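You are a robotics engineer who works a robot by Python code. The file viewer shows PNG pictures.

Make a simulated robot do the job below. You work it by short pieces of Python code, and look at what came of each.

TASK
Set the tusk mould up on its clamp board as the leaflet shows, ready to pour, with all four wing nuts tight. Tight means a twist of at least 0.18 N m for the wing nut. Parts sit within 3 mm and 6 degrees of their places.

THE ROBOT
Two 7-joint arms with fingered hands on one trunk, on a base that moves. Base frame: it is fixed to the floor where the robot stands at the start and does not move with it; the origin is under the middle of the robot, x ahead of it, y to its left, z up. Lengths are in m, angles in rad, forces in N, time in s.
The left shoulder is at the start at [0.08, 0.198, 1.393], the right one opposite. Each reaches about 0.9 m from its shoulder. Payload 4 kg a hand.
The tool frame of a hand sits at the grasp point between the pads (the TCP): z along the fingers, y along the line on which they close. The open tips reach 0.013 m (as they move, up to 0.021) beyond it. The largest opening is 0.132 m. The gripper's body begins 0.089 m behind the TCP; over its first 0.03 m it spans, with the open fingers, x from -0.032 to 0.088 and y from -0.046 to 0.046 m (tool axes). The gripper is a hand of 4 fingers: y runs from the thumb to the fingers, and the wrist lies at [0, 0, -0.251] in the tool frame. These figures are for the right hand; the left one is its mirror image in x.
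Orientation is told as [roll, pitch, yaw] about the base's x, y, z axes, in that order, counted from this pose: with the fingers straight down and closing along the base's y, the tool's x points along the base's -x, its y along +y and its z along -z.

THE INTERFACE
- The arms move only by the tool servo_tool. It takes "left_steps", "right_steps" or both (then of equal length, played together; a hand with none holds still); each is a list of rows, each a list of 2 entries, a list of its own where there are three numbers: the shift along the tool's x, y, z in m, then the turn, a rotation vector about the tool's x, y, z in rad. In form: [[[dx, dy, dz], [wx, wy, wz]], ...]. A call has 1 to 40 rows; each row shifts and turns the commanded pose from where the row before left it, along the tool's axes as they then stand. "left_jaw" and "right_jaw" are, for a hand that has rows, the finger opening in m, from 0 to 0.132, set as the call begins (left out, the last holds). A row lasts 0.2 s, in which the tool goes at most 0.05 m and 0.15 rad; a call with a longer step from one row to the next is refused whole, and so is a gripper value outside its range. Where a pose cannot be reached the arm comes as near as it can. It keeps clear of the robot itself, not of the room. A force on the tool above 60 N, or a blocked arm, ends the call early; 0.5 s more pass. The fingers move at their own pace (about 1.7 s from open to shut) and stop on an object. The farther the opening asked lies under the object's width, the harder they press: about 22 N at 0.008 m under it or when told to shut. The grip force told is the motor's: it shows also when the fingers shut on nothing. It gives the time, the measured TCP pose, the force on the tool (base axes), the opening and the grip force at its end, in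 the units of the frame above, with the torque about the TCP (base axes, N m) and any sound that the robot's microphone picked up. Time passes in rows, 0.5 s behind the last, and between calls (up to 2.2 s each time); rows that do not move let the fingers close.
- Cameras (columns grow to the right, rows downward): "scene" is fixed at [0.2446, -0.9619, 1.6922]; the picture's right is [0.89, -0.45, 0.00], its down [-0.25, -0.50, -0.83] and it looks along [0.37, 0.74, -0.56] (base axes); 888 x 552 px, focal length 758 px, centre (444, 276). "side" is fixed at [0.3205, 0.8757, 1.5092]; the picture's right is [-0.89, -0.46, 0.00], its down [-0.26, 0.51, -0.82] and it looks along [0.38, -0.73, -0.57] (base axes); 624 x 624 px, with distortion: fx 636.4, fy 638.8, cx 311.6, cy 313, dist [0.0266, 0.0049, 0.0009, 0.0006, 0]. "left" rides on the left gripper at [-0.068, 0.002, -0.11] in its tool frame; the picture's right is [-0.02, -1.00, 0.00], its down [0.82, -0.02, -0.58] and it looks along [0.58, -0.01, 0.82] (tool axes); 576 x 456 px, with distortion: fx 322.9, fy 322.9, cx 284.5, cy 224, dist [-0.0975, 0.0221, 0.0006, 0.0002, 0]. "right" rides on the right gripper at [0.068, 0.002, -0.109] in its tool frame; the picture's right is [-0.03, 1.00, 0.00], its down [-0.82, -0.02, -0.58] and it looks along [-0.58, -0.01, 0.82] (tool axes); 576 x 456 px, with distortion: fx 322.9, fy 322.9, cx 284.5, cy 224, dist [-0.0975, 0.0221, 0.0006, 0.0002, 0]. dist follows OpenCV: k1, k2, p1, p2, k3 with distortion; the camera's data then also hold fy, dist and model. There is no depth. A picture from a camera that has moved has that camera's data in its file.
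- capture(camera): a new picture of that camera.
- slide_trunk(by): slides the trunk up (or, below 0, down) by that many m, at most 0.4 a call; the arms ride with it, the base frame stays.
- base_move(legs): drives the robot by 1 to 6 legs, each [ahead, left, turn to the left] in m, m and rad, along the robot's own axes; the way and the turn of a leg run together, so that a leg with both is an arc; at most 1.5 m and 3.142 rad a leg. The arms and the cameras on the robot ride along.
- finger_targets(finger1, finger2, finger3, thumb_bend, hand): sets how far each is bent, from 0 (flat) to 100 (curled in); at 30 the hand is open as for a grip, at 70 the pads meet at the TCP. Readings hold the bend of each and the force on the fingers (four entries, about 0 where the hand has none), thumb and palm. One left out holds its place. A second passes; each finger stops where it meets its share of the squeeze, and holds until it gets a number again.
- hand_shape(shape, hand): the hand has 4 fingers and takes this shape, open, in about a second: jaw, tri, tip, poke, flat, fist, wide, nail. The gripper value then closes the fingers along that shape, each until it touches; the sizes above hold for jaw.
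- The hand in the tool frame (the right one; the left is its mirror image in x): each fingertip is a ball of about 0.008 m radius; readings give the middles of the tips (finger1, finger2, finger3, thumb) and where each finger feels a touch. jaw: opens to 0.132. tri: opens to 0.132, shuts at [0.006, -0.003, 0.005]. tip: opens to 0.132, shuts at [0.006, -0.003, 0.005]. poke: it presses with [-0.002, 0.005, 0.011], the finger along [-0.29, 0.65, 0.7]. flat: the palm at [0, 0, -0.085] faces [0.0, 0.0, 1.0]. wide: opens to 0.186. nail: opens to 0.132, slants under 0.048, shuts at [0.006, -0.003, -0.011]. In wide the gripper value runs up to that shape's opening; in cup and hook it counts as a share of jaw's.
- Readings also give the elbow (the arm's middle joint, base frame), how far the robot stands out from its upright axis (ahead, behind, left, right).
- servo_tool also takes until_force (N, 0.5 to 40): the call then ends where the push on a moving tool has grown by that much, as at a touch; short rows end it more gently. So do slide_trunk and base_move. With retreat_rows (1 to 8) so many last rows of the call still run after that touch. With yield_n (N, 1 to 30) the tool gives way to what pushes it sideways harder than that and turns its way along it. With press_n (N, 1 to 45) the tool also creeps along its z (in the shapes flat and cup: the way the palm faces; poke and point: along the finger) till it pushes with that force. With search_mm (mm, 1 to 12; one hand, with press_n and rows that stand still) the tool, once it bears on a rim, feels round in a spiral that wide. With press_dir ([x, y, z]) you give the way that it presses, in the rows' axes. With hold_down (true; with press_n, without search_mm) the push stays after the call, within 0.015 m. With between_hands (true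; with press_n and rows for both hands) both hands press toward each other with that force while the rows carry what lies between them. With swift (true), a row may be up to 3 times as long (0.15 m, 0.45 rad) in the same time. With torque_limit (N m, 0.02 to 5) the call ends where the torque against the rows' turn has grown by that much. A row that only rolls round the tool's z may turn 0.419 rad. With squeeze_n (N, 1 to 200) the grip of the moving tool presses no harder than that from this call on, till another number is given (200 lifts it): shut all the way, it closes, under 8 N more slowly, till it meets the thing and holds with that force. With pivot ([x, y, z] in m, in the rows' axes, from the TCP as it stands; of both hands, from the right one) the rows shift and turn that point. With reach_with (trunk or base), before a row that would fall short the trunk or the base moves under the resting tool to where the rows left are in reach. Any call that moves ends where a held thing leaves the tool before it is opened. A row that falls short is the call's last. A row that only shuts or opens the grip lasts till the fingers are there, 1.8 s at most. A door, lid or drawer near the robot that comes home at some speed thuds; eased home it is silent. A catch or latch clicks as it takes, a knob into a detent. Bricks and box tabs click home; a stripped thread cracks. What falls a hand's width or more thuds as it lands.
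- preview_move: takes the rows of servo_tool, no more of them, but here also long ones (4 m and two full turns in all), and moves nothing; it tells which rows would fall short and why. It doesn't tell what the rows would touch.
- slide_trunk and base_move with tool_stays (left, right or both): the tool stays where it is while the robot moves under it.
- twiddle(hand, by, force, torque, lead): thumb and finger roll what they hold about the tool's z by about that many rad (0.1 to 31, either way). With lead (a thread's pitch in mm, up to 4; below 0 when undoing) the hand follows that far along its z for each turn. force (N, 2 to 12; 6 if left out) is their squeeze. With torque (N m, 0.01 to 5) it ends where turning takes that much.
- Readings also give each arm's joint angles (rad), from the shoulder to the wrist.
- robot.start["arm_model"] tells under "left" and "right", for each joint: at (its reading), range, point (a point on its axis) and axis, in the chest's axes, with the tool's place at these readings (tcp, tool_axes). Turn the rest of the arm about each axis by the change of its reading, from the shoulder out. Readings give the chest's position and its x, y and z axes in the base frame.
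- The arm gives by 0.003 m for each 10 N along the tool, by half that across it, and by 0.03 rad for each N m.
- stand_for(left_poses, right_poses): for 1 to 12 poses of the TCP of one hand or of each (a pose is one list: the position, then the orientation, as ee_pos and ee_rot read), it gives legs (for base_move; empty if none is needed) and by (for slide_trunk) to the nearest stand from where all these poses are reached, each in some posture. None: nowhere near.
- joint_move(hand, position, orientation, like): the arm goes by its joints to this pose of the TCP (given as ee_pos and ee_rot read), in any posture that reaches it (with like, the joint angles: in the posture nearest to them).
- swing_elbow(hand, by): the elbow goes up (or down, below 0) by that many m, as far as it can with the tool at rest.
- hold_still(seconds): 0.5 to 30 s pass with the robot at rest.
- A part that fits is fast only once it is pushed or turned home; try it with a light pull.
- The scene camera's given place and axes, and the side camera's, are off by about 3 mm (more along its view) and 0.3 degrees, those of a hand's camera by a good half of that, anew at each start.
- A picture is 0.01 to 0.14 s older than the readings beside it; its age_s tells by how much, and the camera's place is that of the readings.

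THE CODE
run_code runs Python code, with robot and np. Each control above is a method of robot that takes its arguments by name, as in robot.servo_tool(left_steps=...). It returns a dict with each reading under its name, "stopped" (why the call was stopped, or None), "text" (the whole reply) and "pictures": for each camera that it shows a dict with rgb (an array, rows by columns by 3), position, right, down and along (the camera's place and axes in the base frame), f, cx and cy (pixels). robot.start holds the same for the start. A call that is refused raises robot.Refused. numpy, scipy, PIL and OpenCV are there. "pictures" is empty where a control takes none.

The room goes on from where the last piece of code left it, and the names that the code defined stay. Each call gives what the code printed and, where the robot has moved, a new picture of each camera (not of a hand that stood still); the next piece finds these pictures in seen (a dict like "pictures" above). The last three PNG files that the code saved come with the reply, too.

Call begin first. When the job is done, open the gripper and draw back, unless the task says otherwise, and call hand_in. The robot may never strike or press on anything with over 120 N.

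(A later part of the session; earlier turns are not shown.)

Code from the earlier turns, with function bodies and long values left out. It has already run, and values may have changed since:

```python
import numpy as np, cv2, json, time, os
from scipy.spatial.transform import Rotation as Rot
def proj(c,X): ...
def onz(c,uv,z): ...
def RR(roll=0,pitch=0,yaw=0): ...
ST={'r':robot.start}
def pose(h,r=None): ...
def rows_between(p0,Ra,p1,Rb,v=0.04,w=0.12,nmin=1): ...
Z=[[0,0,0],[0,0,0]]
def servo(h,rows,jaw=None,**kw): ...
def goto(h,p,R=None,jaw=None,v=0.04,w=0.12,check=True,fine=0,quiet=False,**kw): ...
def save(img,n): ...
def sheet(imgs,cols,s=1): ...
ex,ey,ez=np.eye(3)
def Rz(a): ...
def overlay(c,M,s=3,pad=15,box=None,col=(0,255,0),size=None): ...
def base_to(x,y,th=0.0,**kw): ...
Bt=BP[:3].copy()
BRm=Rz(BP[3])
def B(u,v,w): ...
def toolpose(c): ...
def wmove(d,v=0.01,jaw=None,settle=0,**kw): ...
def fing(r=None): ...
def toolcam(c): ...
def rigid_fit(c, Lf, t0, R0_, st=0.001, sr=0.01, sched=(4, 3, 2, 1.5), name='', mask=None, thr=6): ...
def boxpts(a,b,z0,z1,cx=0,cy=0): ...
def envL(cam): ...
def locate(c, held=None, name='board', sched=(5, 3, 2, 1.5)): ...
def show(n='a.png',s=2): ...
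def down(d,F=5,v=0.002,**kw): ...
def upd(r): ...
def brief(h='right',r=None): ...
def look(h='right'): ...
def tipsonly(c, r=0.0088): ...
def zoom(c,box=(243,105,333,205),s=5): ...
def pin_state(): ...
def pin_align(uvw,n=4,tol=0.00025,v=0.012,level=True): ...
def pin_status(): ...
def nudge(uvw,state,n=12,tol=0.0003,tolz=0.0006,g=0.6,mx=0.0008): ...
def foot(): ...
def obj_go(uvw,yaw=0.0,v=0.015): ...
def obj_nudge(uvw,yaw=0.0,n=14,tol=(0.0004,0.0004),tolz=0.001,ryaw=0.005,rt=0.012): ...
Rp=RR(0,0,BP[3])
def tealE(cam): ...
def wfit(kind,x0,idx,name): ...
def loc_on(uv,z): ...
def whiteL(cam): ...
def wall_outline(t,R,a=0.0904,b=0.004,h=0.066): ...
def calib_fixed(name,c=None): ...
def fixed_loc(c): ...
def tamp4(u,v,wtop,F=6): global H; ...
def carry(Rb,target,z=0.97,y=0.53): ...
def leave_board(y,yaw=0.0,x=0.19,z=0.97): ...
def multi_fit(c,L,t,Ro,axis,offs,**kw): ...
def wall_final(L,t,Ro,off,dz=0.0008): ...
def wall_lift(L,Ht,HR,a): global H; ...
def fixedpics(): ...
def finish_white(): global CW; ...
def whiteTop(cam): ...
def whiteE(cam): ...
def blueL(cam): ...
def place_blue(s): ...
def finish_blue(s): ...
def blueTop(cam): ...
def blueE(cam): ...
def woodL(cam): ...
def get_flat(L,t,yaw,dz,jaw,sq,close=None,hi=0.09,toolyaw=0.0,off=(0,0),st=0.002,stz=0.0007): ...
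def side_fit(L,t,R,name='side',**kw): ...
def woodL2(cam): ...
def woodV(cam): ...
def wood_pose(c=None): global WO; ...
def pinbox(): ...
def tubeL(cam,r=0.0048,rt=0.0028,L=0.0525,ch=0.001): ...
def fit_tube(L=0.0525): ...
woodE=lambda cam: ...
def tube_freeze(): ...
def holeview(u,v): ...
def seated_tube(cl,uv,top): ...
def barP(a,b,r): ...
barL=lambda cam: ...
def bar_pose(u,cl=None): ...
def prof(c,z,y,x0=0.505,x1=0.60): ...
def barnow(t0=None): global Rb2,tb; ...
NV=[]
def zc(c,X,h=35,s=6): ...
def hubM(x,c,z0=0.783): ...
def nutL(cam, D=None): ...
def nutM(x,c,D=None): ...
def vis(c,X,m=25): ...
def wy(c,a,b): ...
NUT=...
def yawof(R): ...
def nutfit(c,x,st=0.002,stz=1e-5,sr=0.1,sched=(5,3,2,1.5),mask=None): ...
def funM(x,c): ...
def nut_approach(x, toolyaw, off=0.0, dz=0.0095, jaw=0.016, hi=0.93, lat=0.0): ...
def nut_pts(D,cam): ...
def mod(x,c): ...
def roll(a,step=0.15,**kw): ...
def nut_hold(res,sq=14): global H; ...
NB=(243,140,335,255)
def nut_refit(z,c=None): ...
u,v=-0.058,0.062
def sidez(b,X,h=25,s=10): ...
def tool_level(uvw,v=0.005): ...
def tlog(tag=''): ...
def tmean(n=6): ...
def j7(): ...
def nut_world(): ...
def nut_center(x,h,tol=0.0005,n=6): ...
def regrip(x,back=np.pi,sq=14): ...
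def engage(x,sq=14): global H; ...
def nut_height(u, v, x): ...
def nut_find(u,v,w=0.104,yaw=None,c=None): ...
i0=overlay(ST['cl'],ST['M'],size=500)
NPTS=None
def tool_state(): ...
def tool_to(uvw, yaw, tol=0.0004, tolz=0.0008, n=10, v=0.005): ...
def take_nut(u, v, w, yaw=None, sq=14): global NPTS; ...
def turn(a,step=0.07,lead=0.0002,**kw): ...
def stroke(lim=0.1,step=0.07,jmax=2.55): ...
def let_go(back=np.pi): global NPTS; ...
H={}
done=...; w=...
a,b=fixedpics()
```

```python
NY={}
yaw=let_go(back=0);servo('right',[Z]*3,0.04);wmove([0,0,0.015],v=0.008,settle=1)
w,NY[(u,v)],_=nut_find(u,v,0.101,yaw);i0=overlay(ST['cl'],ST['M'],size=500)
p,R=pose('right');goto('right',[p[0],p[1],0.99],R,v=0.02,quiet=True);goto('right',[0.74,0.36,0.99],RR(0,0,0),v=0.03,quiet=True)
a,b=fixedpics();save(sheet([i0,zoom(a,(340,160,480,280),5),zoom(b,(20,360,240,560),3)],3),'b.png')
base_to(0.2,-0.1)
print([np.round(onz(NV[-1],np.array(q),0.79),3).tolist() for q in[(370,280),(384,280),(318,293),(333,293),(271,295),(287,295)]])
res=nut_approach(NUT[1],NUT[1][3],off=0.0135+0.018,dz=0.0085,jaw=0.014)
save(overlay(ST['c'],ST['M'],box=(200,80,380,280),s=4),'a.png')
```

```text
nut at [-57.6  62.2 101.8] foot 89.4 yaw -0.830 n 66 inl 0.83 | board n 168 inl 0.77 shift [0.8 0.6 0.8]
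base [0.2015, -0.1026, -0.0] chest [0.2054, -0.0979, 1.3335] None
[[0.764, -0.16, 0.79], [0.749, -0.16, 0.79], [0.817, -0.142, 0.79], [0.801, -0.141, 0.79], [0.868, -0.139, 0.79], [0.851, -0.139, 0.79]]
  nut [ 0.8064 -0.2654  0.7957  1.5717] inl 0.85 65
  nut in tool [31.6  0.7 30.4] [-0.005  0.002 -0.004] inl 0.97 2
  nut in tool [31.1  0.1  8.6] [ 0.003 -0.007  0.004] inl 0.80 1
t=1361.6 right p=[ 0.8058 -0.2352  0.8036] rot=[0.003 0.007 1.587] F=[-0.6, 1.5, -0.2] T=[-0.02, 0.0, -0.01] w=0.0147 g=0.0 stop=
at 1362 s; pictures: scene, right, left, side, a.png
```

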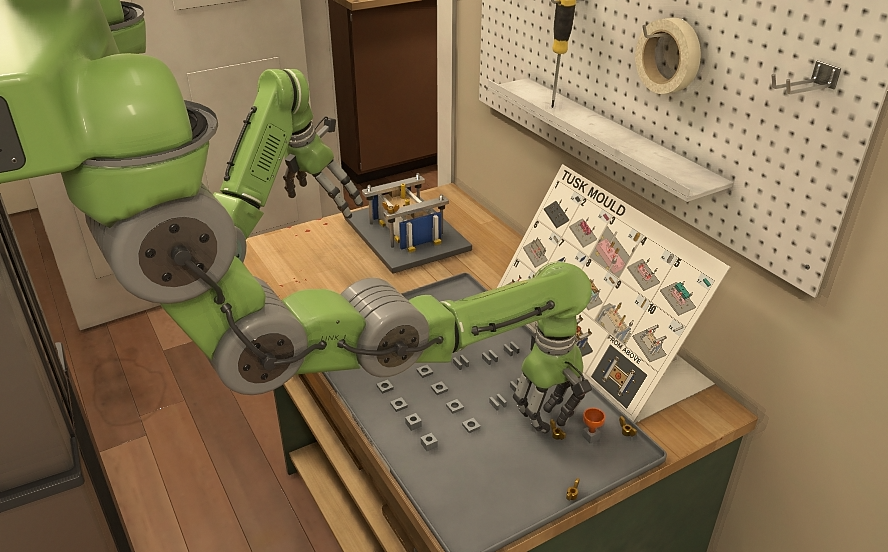

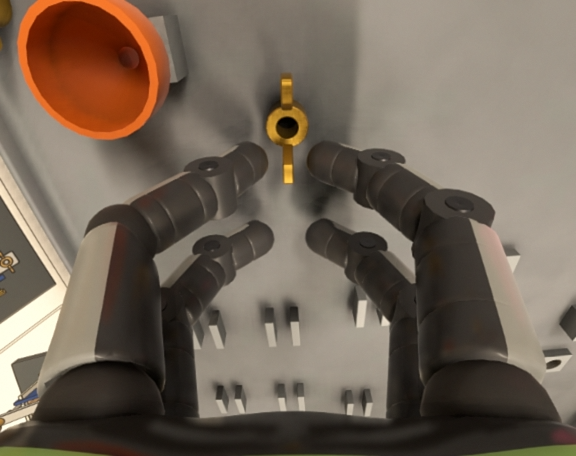

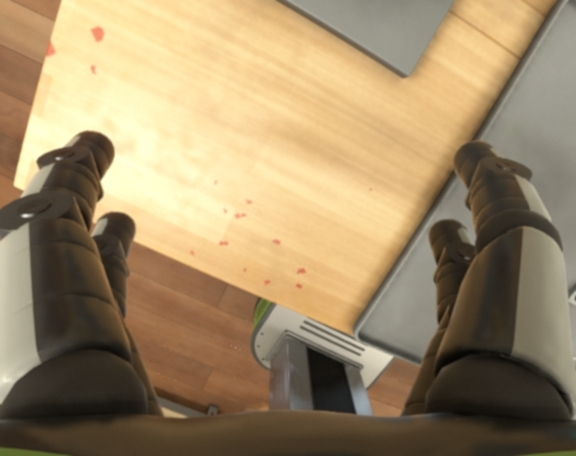

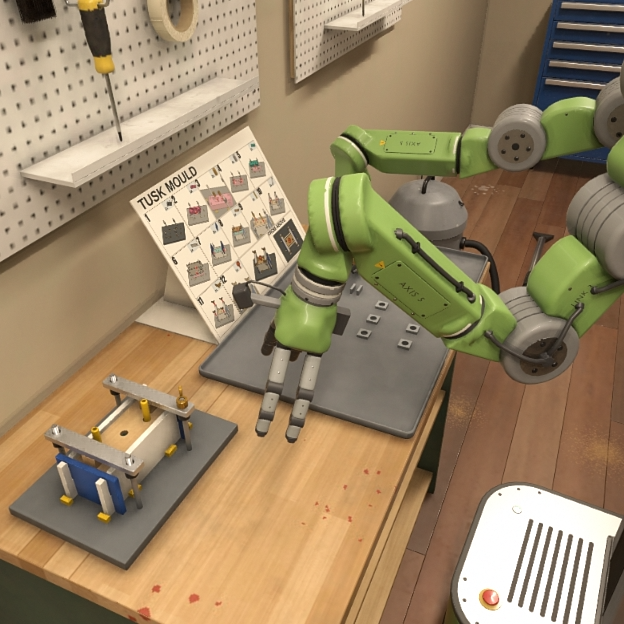

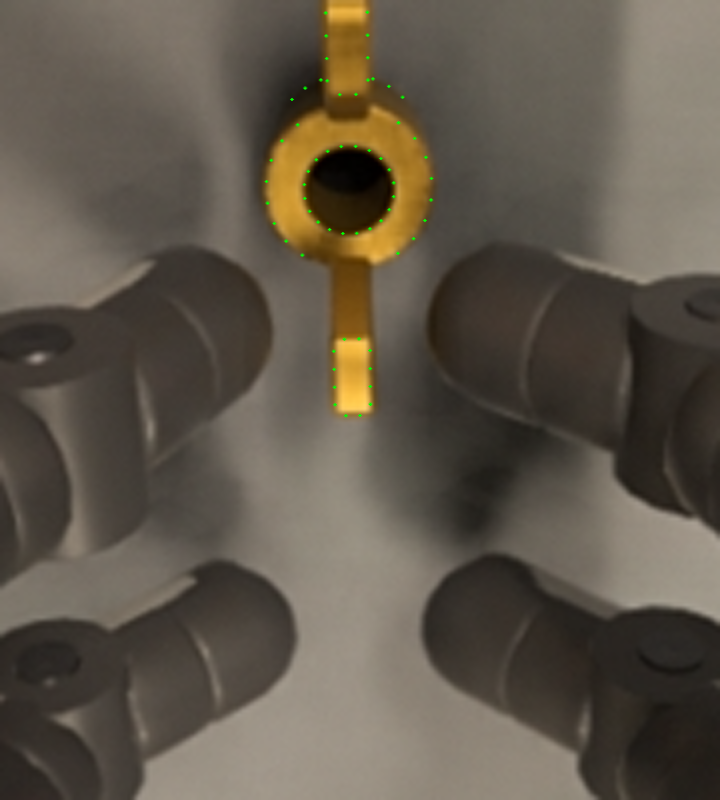

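```python
def held_tilt(t,Rq):
    c=look();cc=toolcam(c);t,Rq=rigid_fit(cc,nutL,t,Rq,st=np.array([.001,.001,.001]),sr=np.array([0.05,0.05,0.05]),mask=tipsonly(c,0.0078),sched=(6,4,2,1.5),thr=4)
    print('  in hand',np.round(t*1e3,1),'axis',np.round(Rq[:,2],3),'inl %.2f'%ST['fit']['inl']);return t,Rq,overlay(cc,ST['M'],size=450,pad=20)
servo('right',[Z],0.0,squeeze_n=10);servo('right',[Z,Z]);brief();fing();t1,R1,i0=held_tilt(*res)
wmove([0,0,0.003],v=0.001,settle=3);t1,R1,i1=held_tilt(t1,R1);ims=[i0,i1]
if np.abs(R1[:2,2]).max()<0.12:
    wmove([-0.052,-0.005,0],v=0.006,settle=1);t1,R1,i2=held_tilt(t1,R1);ims.append(i2)
    down(0.006,F=1.2,v=0.0007);t1,R1,i3=held_tilt(t1,R1);ims.append(i3)
save(sheet(ims,4),'a.png')
```

```text
t=1363.3 right p=[ 0.8062 -0.2359  0.8032] rot=[0.003 0.007 1.587] F=[0.15, -0.52, 0.01] T=[-0.04, 0.04, 0.01] w=0.0 g=10.1 stop=
   fingers [9.8, 0.0, 0.0, 0.0, 9.9, 0.1] [[17.8, 8.6, 4.9], [-18.1, 4.0, 4.1], [-17.3, -5.9, 4.5], [19.1, -7.7, 4.9]]
  in hand [31.4  0.4  8.2] axis [ 0.011  0.015 -1.   ] inl 0.84
  in hand [31.2  0.4  8.7] axis [ 0.016  0.016 -1.   ] inl 0.90
  in hand [31.1  0.5  9.2] axis [ 0.021  0.002 -1.   ] inl 0.80
t=1368.9 right p=[ 0.7531 -0.2409  0.8049] rot=[0.003 0.007 1.587] F=[0.4, 0.7, 0.0] T=[0.05, -0.01, -0.01] w=0.0 g=9.9 stop=stopped in row 8 (right hand): the force on the tool changed by as much as 
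  in hand [31.2  0.5  8.8] axis [ 0.007  0.002 -1.   ] inl 0.76
at 1369 s; pictures: scene, right, side, a.png
```

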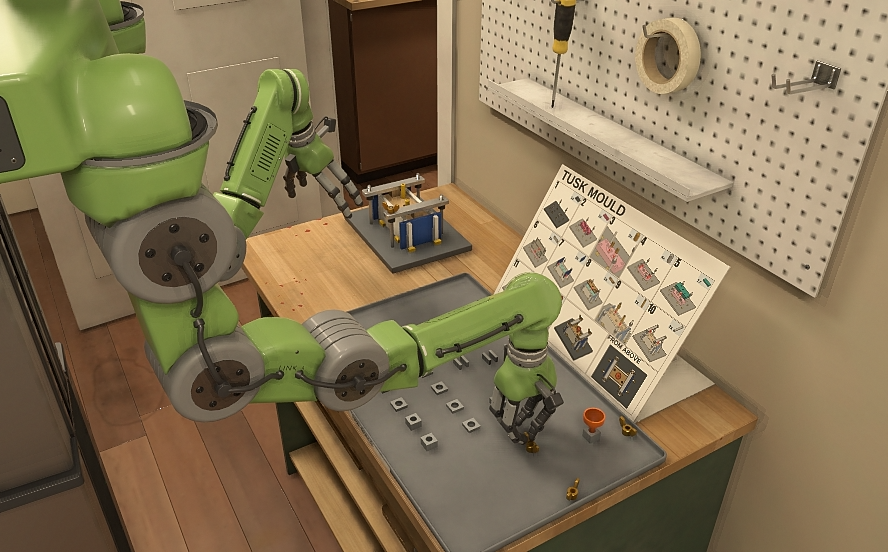

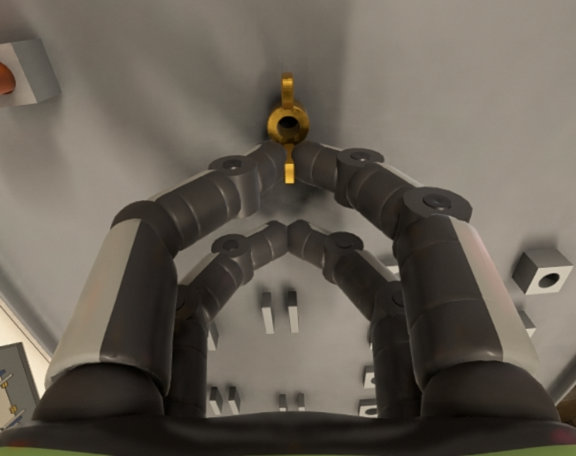

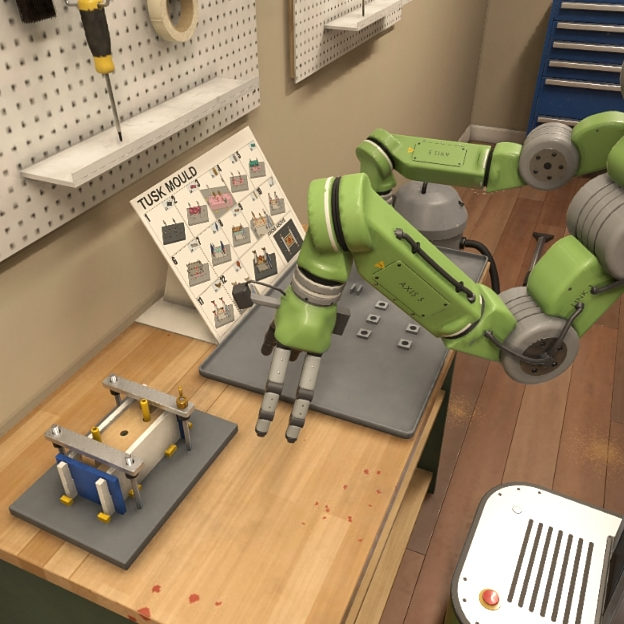

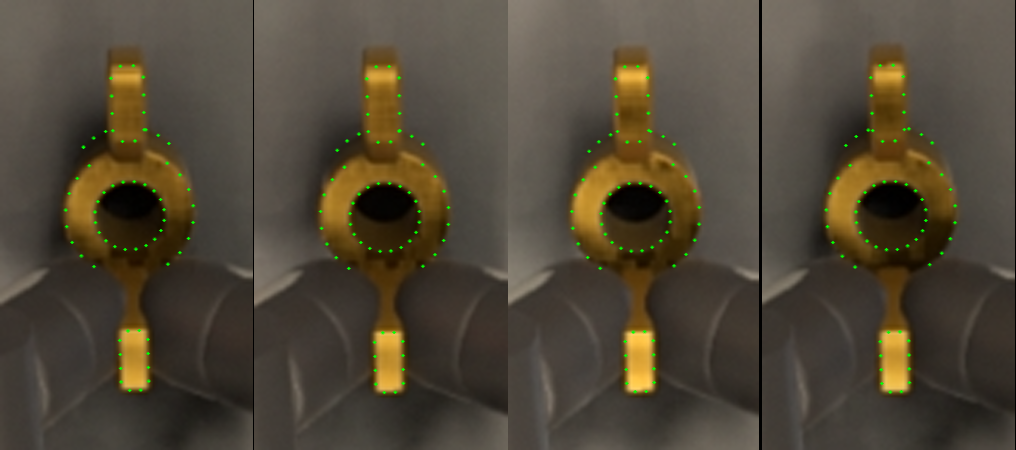

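```python
def drop_and_retake(t1,R1):
    c=look();p,R=toolpose(c);x=np.r_[(p+R@t1)[:2],0.7957,yawof(R@R1)];yt=yawof(-R);x[3]=yt+(x[3]-yt+np.pi/2)%np.pi-np.pi/2
    servo('right',[Z,Z],0.016);wmove([0,0,0.035],v=0.006)
    return x
x=drop_and_retake(t1,R1);print(x)
res=nut_approach(x,x[3],hi=None)
i0=nut_hold(res);i1=nut_refit(res[0][2]-0.0003);save(sheet([i0[:,:920],i1],2),'a.png')
u,v=-0.058,-0.062
carry(Rp,np.array([0.82,0.42,0.975]),z=0.99)
p,R=pose('right');pv=robot.preview_move(right_steps=rows_between(p,R,B(u,v,0.115),Rp,0.03));print(pv['text'])
```

```text
[ 0.7532 -0.2715  0.7957  1.5961]
  nut [ 0.7534 -0.2711  0.7957  1.5732] inl 1.00 66
  nut in tool [-0.3 -0.5 29.5] [-0.002 -0.005  0.002] inl 0.91 0
  nut in tool [0.2 0.1 8.6] [-0.002  0.001 -0.007] inl 0.89 5
t=1379.4 right p=[ 0.7522 -0.2714  0.8042] rot=[-0.003 -0.001  1.564] F=[0.2, 0.2, 0.8] T=[0.03, 0.0, 0.0] w=0.0158 g=0.0 stop=
t=1381.1 right p=[ 0.7522 -0.2714  0.8041] rot=[-0.003 -0.001  1.564] F=[0.01, 0.36, -0.18] T=[0.0, -0.01, 0.0] w=0.0 g=13.8 stop=
   fingers [14.1, 12.8, 12.6, 0.0, 14.1, 0.0] [[17.7, 7.0, 3.9], [-17.7, 7.2, 4.9], [-18.5, -6.9, 4.6], [19.2, -5.6, 4.2]]
   fingers [14.2, 12.7, 12.6, 0.0, 14.1, 0.0] [[17.7, 7.0, 3.9], [-17.7, 7.2, 4.9], [-18.5, -6.9, 4.6], [19.2, -5.6, 4.2]]
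  held n=41 med=0.16 inl=0.90 d(mm)=[-0.68  0.3   0.06] r(mrad)=[ 52.4 -16.2  17.5]
  held [-0.45  0.4   8.65] axis [ 0.015  0.051 -0.999] wing [-1.    -0.01  -0.015]
  held n=41 med=0.17 inl=0.88 d(mm)=[0.01 0.01 0.  ] r(mrad)=[ 40.7 -10.1  16.1]
  held [-0.23  0.41  8.3 ] axis [ 0.01   0.041 -0.999] wing [-1.    -0.016 -0.01 ] foot [-0.35 -0.1  20.68]
base [0.2244, 0.5282, 0.008] chest [0.2265, 0.5267, 1.3328] None
every row is in reach
right fingertips at the last pose, as now bent (base frame): [[0.912, 0.354, 0.906], [0.911, 0.39, 0.907], [0.925, 0.39, 0.907], [0.925, 0.353, 0.907]]
at 1392 s; pictures: scene, right, left, side, a.png
```

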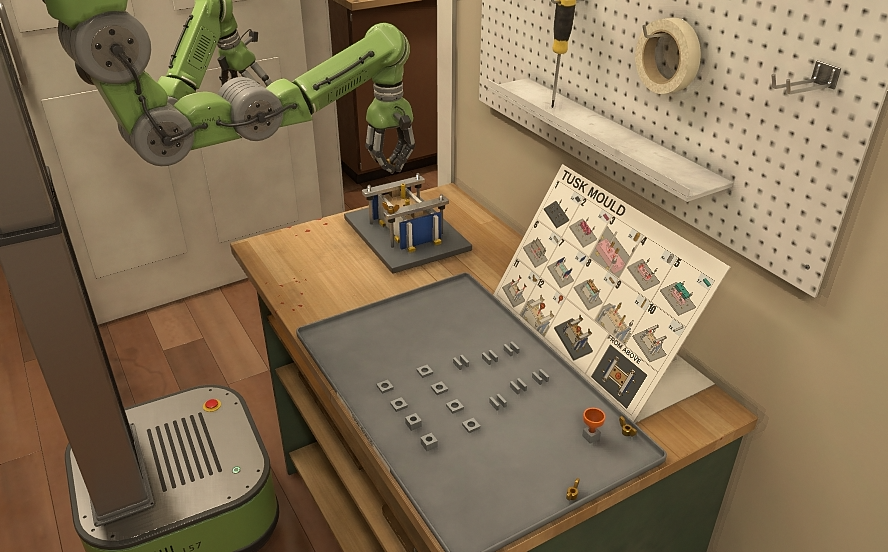

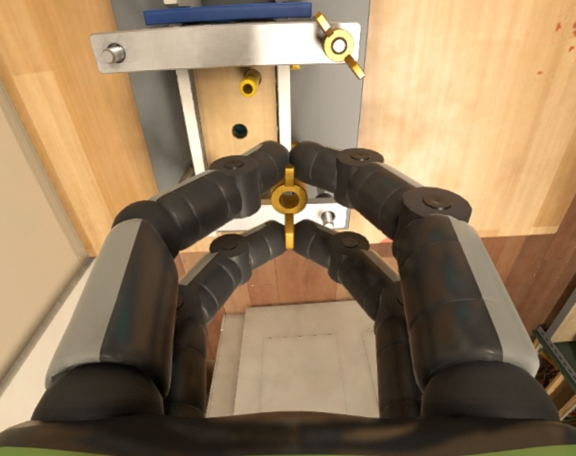

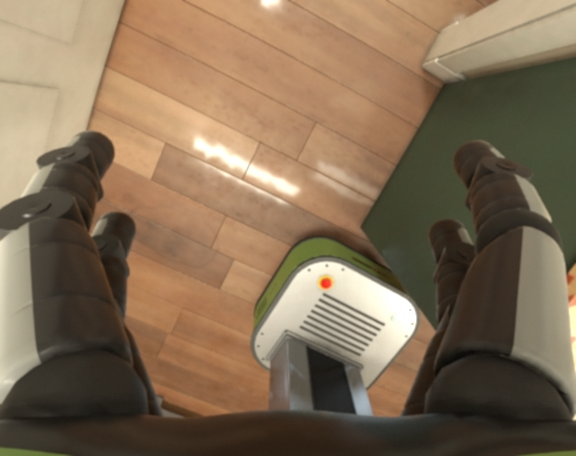

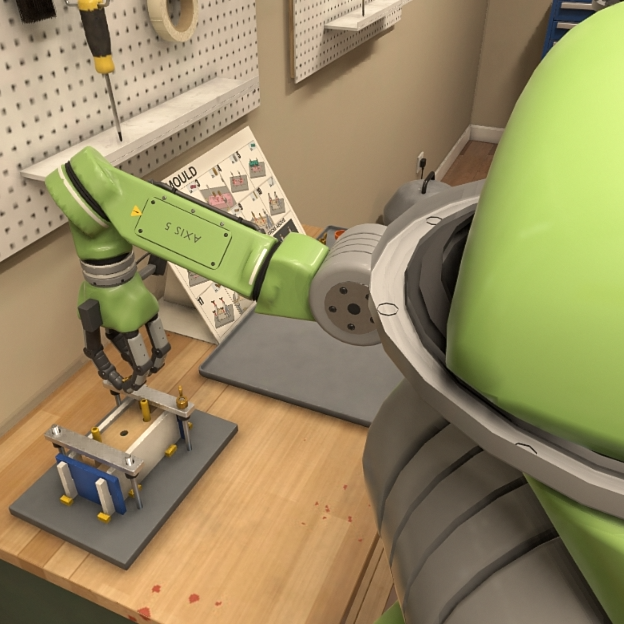

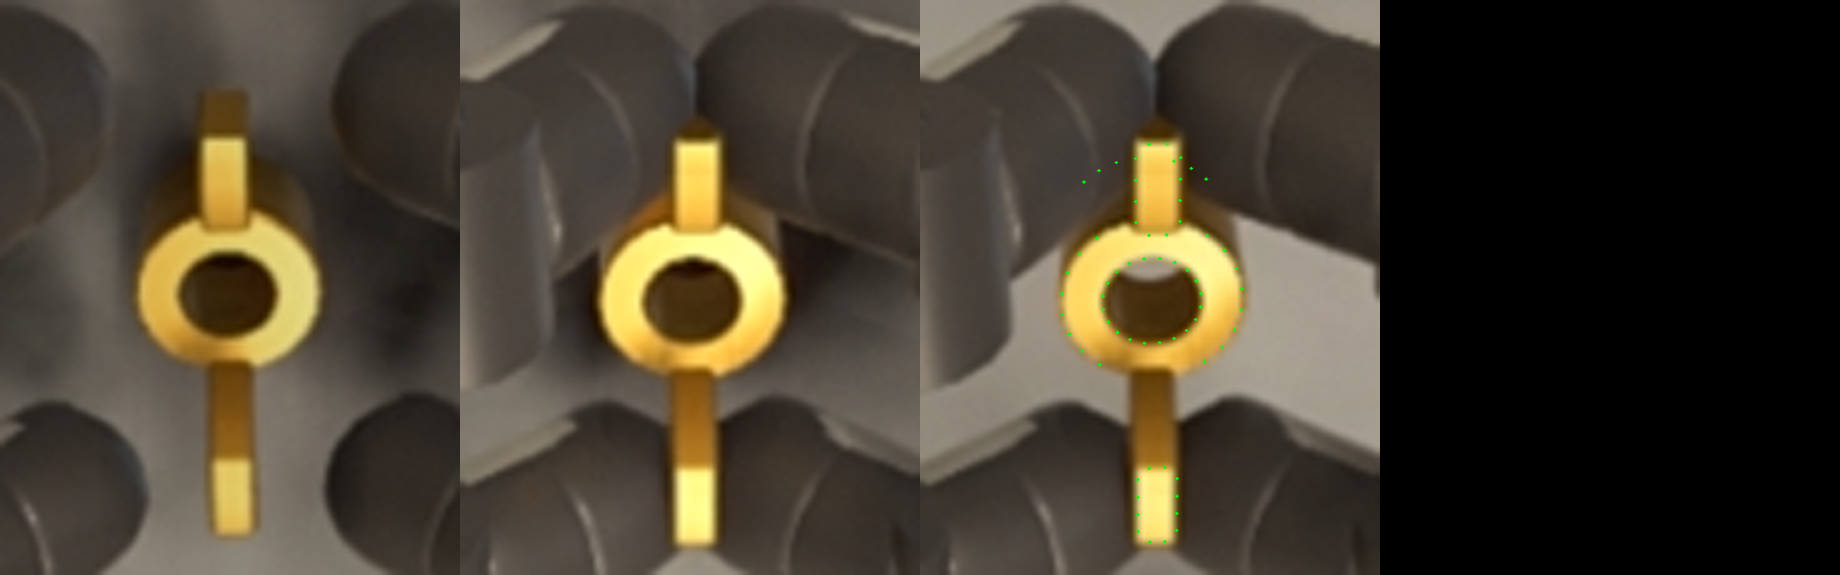

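```python
a,b=fixedpics();p,R=pose('right');Wp=p+R@[0,0,-0.251];print(Wp,ST['r']['right_elbow'],ST['r']['right_joint angles'])
def ring(c,X,r):
    d=X-c['position'];d/=np.linalg.norm(d);e1=np.cross(d,ez);e1/=np.linalg.norm(e1);e2=np.cross(d,e1);th=np.linspace(0,2*np.pi,60)
    return X+r*(np.cos(th)[:,None]*e1+np.sin(th)[:,None]*e2)
SH=np.array([[0.973,0.311,1.16],[0.973,0.311,1.145],[1.072,0.317,1.16],[1.008,-0.24,1.16]])
ims=[]
for c,bx in((a,(330,10,560,180)),(b,(0,90,230,300))):
    im=overlay(c,np.vstack([ring(c,Wp,0.05),ring(c,Wp,0.07),Wp[None]]),box=bx,s=4)
    for q in proj(c,SH): cv2.circle(im,(int((q[0]-bx[0]+.5)*4),int((q[1]-bx[1]+.5)*4)),3,(255,0,0),-1)
    ims.append(im)
save(sheet(ims,2),'a.png')
```

```text
[0.8218 0.4207 1.2254] [0.5237, 0.3691, 1.1674] [-0.162, 0.281, 1.063, 0.536, 2.224, 2.407, -0.773]
at 1392 s; pictures: a.png
```

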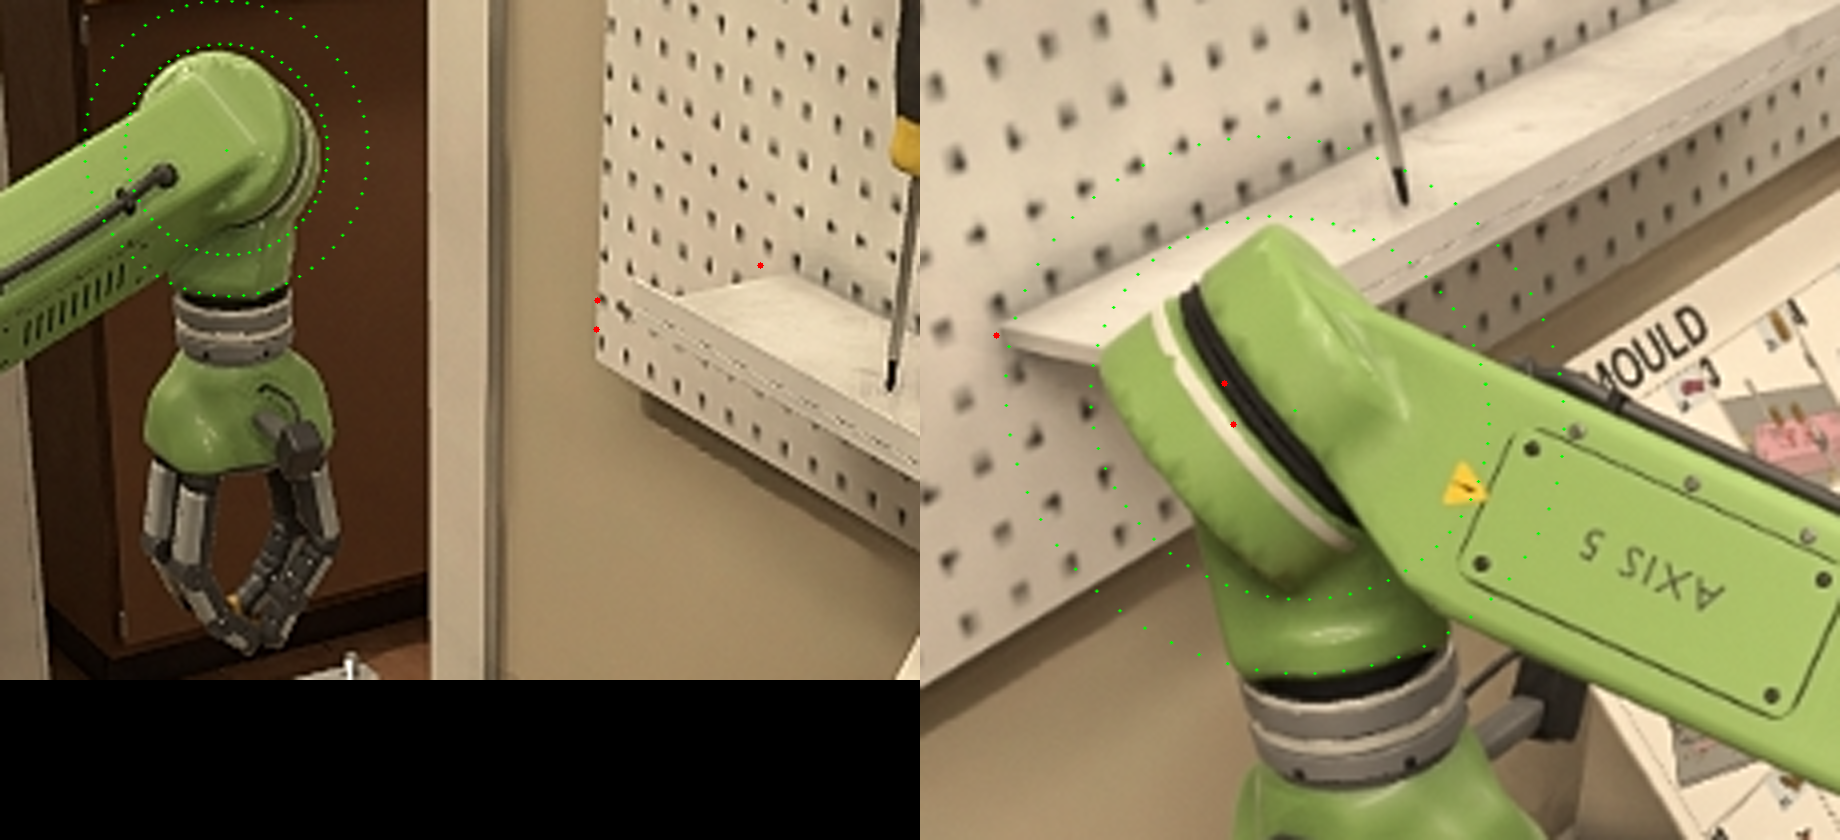

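```python
def nut_onto(u,v,R):
    goto('right',B(u,v,0.135)-R@foot(),R,v=0.012,quiet=True);servo('right',[Z]);print(ST['r']['right_joint angles'],ST['r']['chest position'])
    pin_align(np.array([u,v,0.113]),n=1,v=0.01,tol=1e-5)
    pin_align(np.array([u,v,0.104]),n=1,v=0.005,tol=1e-5)
    ok=nudge(np.array([u,v,0.1032]),pin_state,tol=0.0003,tolz=0.001,n=14);b=pin_status()
    if np.hypot(b[0]-u,b[1]-v)>0.0006: return b
    r=down(0.014,F=2.5,v=0.0008);b=pin_status();fing();return b
bb=nut_onto(u,v,Rp);show()
a,b=fixedpics();save(sheet([zoom(ST['c'],NB,5),sidez(a,B(u,v,0.105)),sidez(b,B(u,v,0.105))],3),'b.png')
```

```text
[-0.058, 0.902, 0.391, 0.356, 2.47, 2.018, -0.634] [0.2284, 0.5305, 1.3328]
  foot err mm [ 0.97 -1.22 22.13] axis [-8. 36.] n 208 inl 0.77 held 0.90 [ 0.08 -0.05  0.  ] F [0.7, 0.2, -0.1]
  foot err mm [0.49 0.8  0.01] axis [ -3. -12.] n 204 inl 0.78 held 0.85 [0.05 0.02 0.  ] F [0.1, -0.1, -0.3]
  foot err mm [0.48 0.79 9.02] axis [ -3. -12.] n 204 inl 0.79 held 0.85 [0.06 0.02 0.  ] F [0.1, -0.1, -0.3]
  foot err mm [-0.27  0.17 -0.06] axis [-4. -7.] n 201 inl 0.80 held 0.95 [ 0.06 -0.03  0.  ] F [0.5, -0.8, -1.6]
  nudge True [[-0.3, 0.1, 0.7], [-0.3, 0.0, 1.0], [0.4, -0.4, -0.3], [-0.3, 0.4, -0.7], [0.2, 0.0, 0.3]]
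  foot [-57.79 -61.97 103.45] axis [-4. -7.] F [0.2, 0.6, -0.4] held 0.95
t=1403.0 right p=[0.9196 0.3713 0.9108] rot=[0.033 0.004 1.599] F=[-0.5, -0.2, -0.9] T=[0.02, -0.01, 0.01] w=0.0 g=13.8 stop=stopped in row 16 (right hand): the force on the tool changed by as much as
  foot [-57.78 -61.85  93.1 ] axis [-4. -2.] F [-0.5, -0.2, -0.9] held 0.98
   fingers [15.7, 11.4, 10.8, 0.0, 16.3, 0.0] [[17.3, 8.6, 4.7], [-17.7, 7.2, 4.9], [-18.5, -6.9, 4.6], [17.4, -5.8, 5.2]]
at 1403 s; pictures: scene, right, side, a.png, b.png
```

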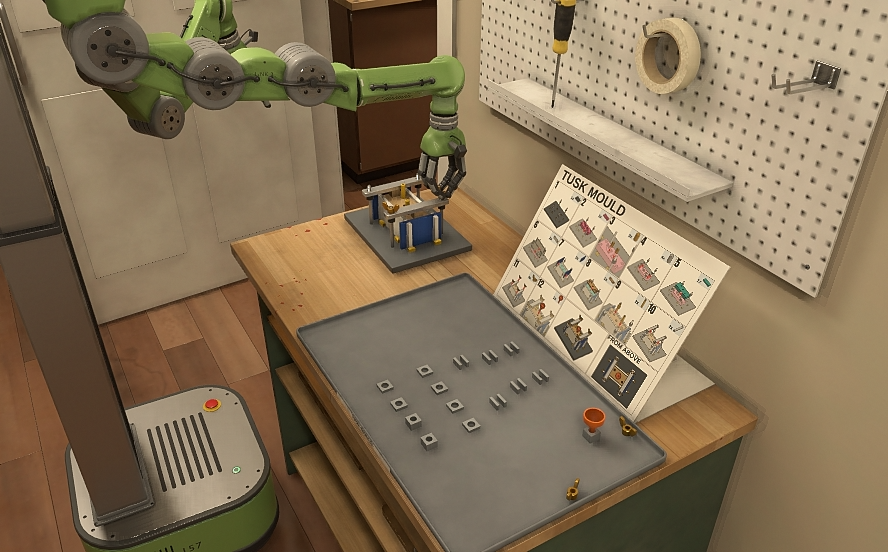

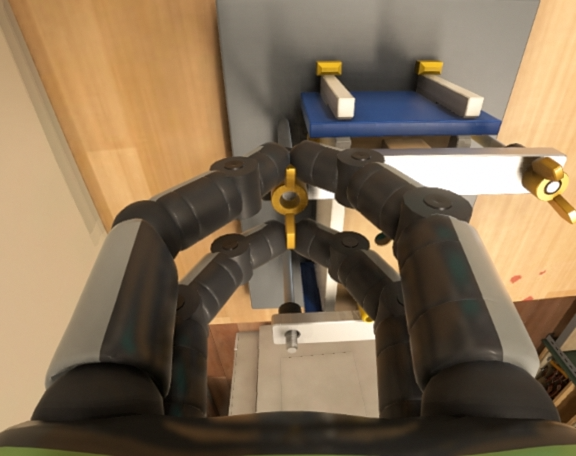

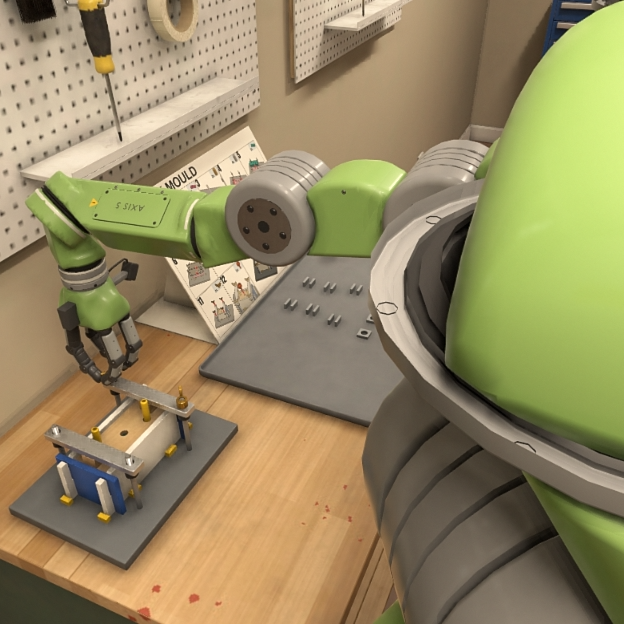

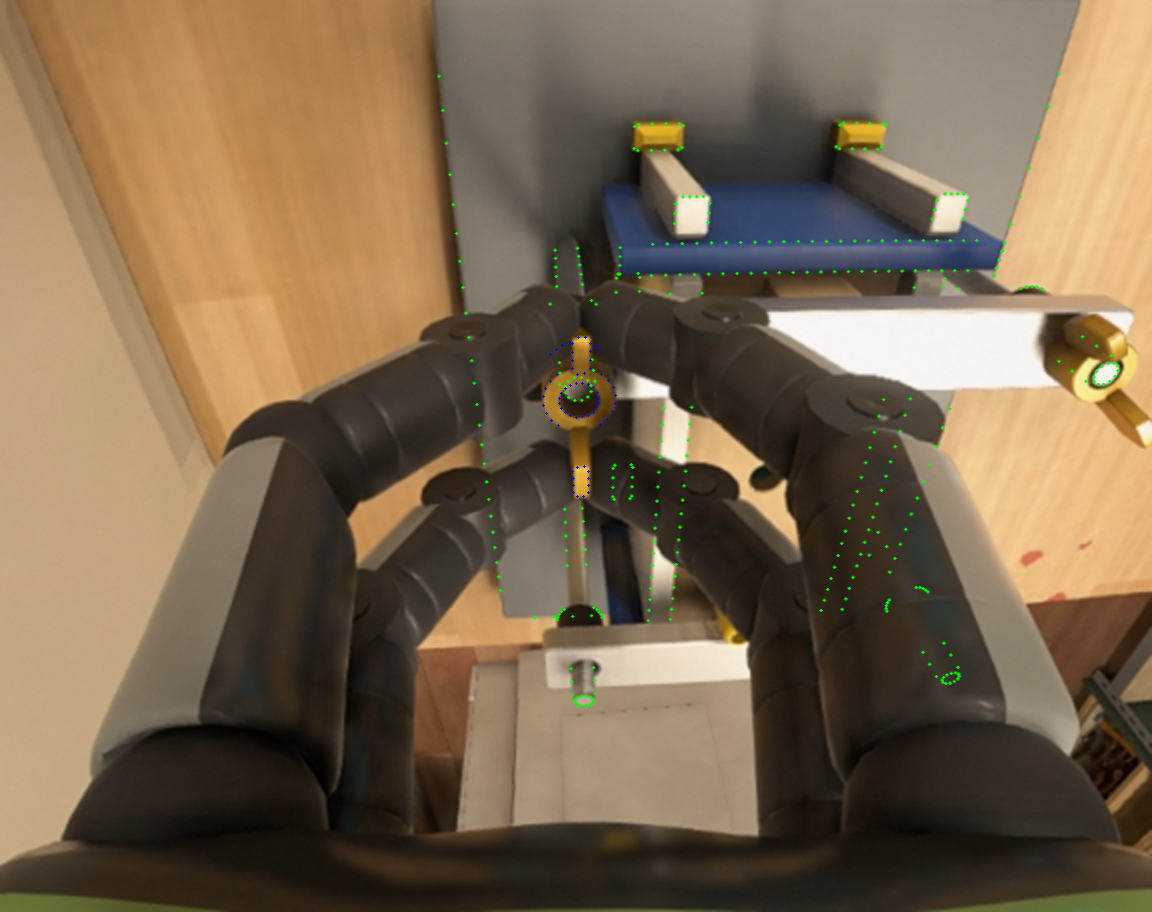

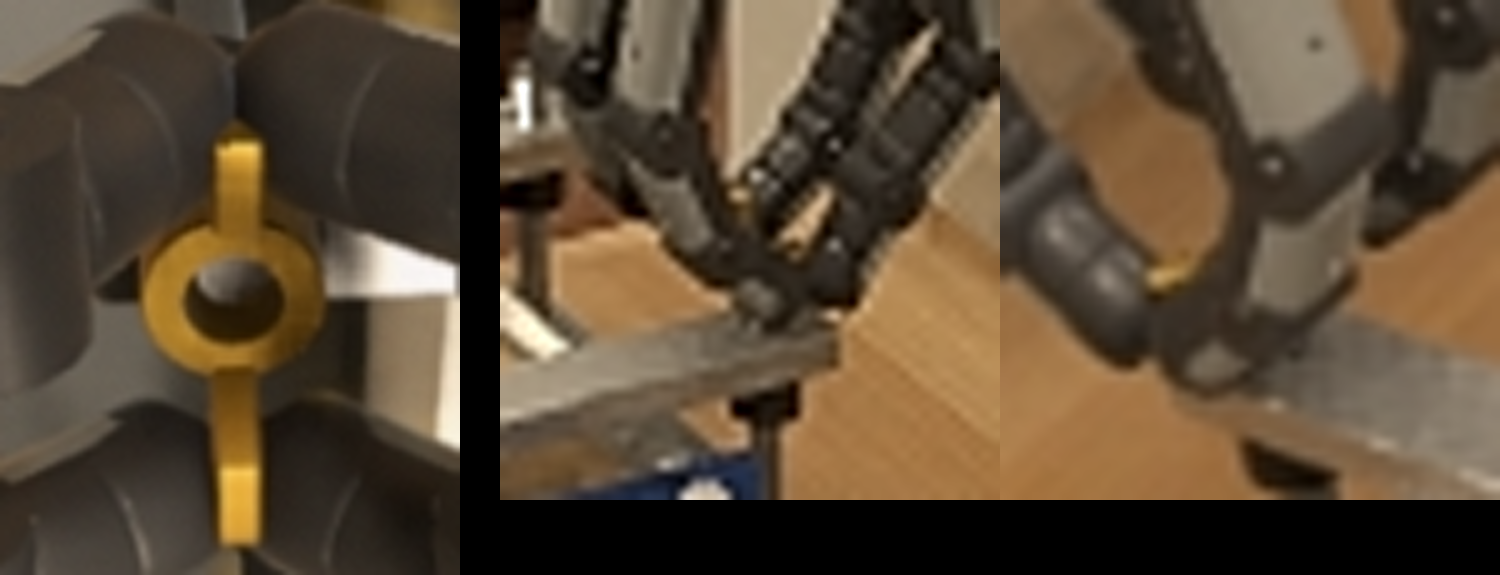

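```python
def first_turn(a=2.4):
    p,R=pose('right');ax=R.T@(-ez);n=int(np.ceil(a/0.08))
    servo('right',[Z]*3,press_n=2.5)
    r=servo('right',[[[0,0,0],(ax*a/n).tolist()]]*n,pivot=H['t'].tolist(),press_n=2.5,torque_limit=0.1);tlog('first')
    return bool(r['stopped'])
def run_down(u,v,w,yaw,n=10):
    global H
    H={}
    for k in range(n):
        take_nut(u,v,w,yaw);done=stroke(step=0.08)
        if done: return True
        yaw=let_go();w=max(w-0.00062,0.101)
    ST['yawn']=yaw;return False
st=first_turn(2.6);pin_status()
if not st:
    yaw=let_go()
    r=upd(robot.slide_trunk(by=-0.04,tool_stays='right'));brief();print(r['right_joint angles'],r['chest position'])
    done=run_down(u,v,0.1053,yaw,n=3)
```

```text
first z=0.9084 xy [0.9175, 0.3697] yaw -1.004 j7 1.96 F [5.3, 0.7, 4.0] T [0.0, -0.02, 0.03] fing [16.6, 13.5, 10.7, 0.0, 14.5]  []
  foot [-58.38 -62.13  92.86] axis [ 9. -2.] F [5.3, 0.7, 4.0] held 0.88
t=1419.2 right p=[0.9164 0.3712 0.9365] rot=[-0.033 -0.005  2.14 ] F=[0.1, 0.6, -0.6] T=[0.01, 0.02, -0.01] w=0.0165 g=0.0 stop=
[-0.047, 0.824, 0.48, 0.447, 2.426, 2.131, -1.246] [0.228, 0.5299, 1.2941]
  nut at [-58.  -62.  104.8] foot 92.4 yaw -1.018 n 65 inl 0.86 | board n 159 inl 0.65 shift [ 0.7 -0.1 -0.2]
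t=1422.5 right p=[0.917  0.3715 0.9113] rot=[ 0.005 -0.006  2.131] F=[1.3, 0.2, -0.2] T=[0.02, 0.01, 0.04] w=0.0165 g=0.1 stop=
  centred (np.True_, [0.5, -0.1, 0.4], [4.0, 8.0, 7.0], 1) (np.True_, [-0.2, 0.0, 0.2], [4.0, -5.0, 0.0], 3)
gripped z=0.9106 xy [0.918, 0.371] yaw 2.123 j7 -1.18 F [1.07, 0.72, 0.36] T [0.04, -0.03, 0.01] fing [11.4, 12.8, 12.4, 0.0, 12.8]  []
fwd z=0.9104 xy [0.918, 0.371] yaw 0.521 j7 0.38 F [-2.8, -0.6, 0.4] T [-0.01, 0.06, 0.06] fing [12.4, 13.9, 12.5, 0.0, 13.3]  []
fwd z=0.9088 xy [0.9191, 0.372] yaw -1.072 j7 1.94 F [0.8, 1.5, -0.3] T [0.03, 0.0, 0.05] fing [12.8, 13.8, 12.3, 0.1, 13.1]  []
fwd z=0.9089 xy [0.9193, 0.3719] yaw -1.681 j7 2.55 F [-1.3, 1.9, -0.2] T [0.02, 0.02, 0.06] fing [11.7, 13.3, 12.8, 0.0, 13.4]  []
  nut at [-58.  -62.1 104.3] foot 91.9 yaw -1.702 n 65 inl 0.77 | board n 229 inl 0.80 shift [ 0.1 -0.1  0.1]
t=1446.9 right p=[0.918  0.3716 0.9093] rot=[ 0.003 -0.003  1.444] F=[0.2, -0.1, 0.6] T=[0.01, 0.04, -0.01] w=0.0159 g=0.0 stop=
  centred (np.True_, [0.3, -0.4, -0.1], [1.0, 3.0, 3.0], 2) (np.True_, [-0.0, -0.1, -0.3], [-0.0, 2.0, 4.0], 0)
gripped z=0.9089 xy [0.9184, 0.3717] yaw 1.444 j7 -0.51 F [1.82, -0.05, -0.1] T [-0.02, 0.01, 0.0] fing [12.3, 12.7, 13.6, 0.0, 13.1]  []
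fwd z=0.9091 xy [0.9185, 0.3711] yaw -0.153 j7 1.04 F [2.1, -2.2, 0.0] T [0.0, -0.01, 0.01] fing [12.2, 12.8, 13.0, 0.1, 13.7]  []
fwd z=0.9089 xy [0.9182, 0.3715] yaw -1.662 j7 2.54 F [-3.5, -1.1, -0.9] T [-0.05, 0.02, 0.02] fing [11.8, 12.5, 12.9, 0.0, 13.7]  []
  nut at [-58.  -62.  103.7] foot 91.3 yaw -1.646 n 66 inl 0.83 | board n 223 inl 0.80 shift [ 0.3 -0.5  0.4]
t=1465.6 right p=[0.9173 0.3712 0.9099] rot=[-0.002 -0.005  1.487] F=[0.4, 0.4, 0.0] T=[-0.05, -0.01, 0.01] w=0.0156 g=0.0 stop=
  centred (np.True_, [0.5, -0.4, -0.1], [-2.0, 6.0, -9.0], 1) (np.True_, [-0.1, -0.0, 0.5], [-1.0, 4.0, -1.0], 2)
gripped z=0.9077 xy [0.9185, 0.3721] yaw 1.496 j7 -0.55 F [0.7, 0.09, -0.19] T [-0.01, 0.0, 0.03] fing [12.3, 12.6, 12.1, 0.0, 13.7]  []
fwd z=0.9080 xy [0.9181, 0.3712] yaw -0.101 j7 1.00 F [-1.8, -1.6, -0.7] T [-0.04, 0.0, 0.04] fing [12.4, 12.1, 12.2, 0.0, 14.1]  []
fwd z=0.9079 xy [0.9176, 0.3713] yaw -1.646 j7 2.52 F [-2.2, -0.4, -0.6] T [-0.02, -0.02, 0.03] fing [11.5, 12.0, 12.3, 0.1, 13.7]  []
at 1484 s; pictures: scene, right, left, side
```

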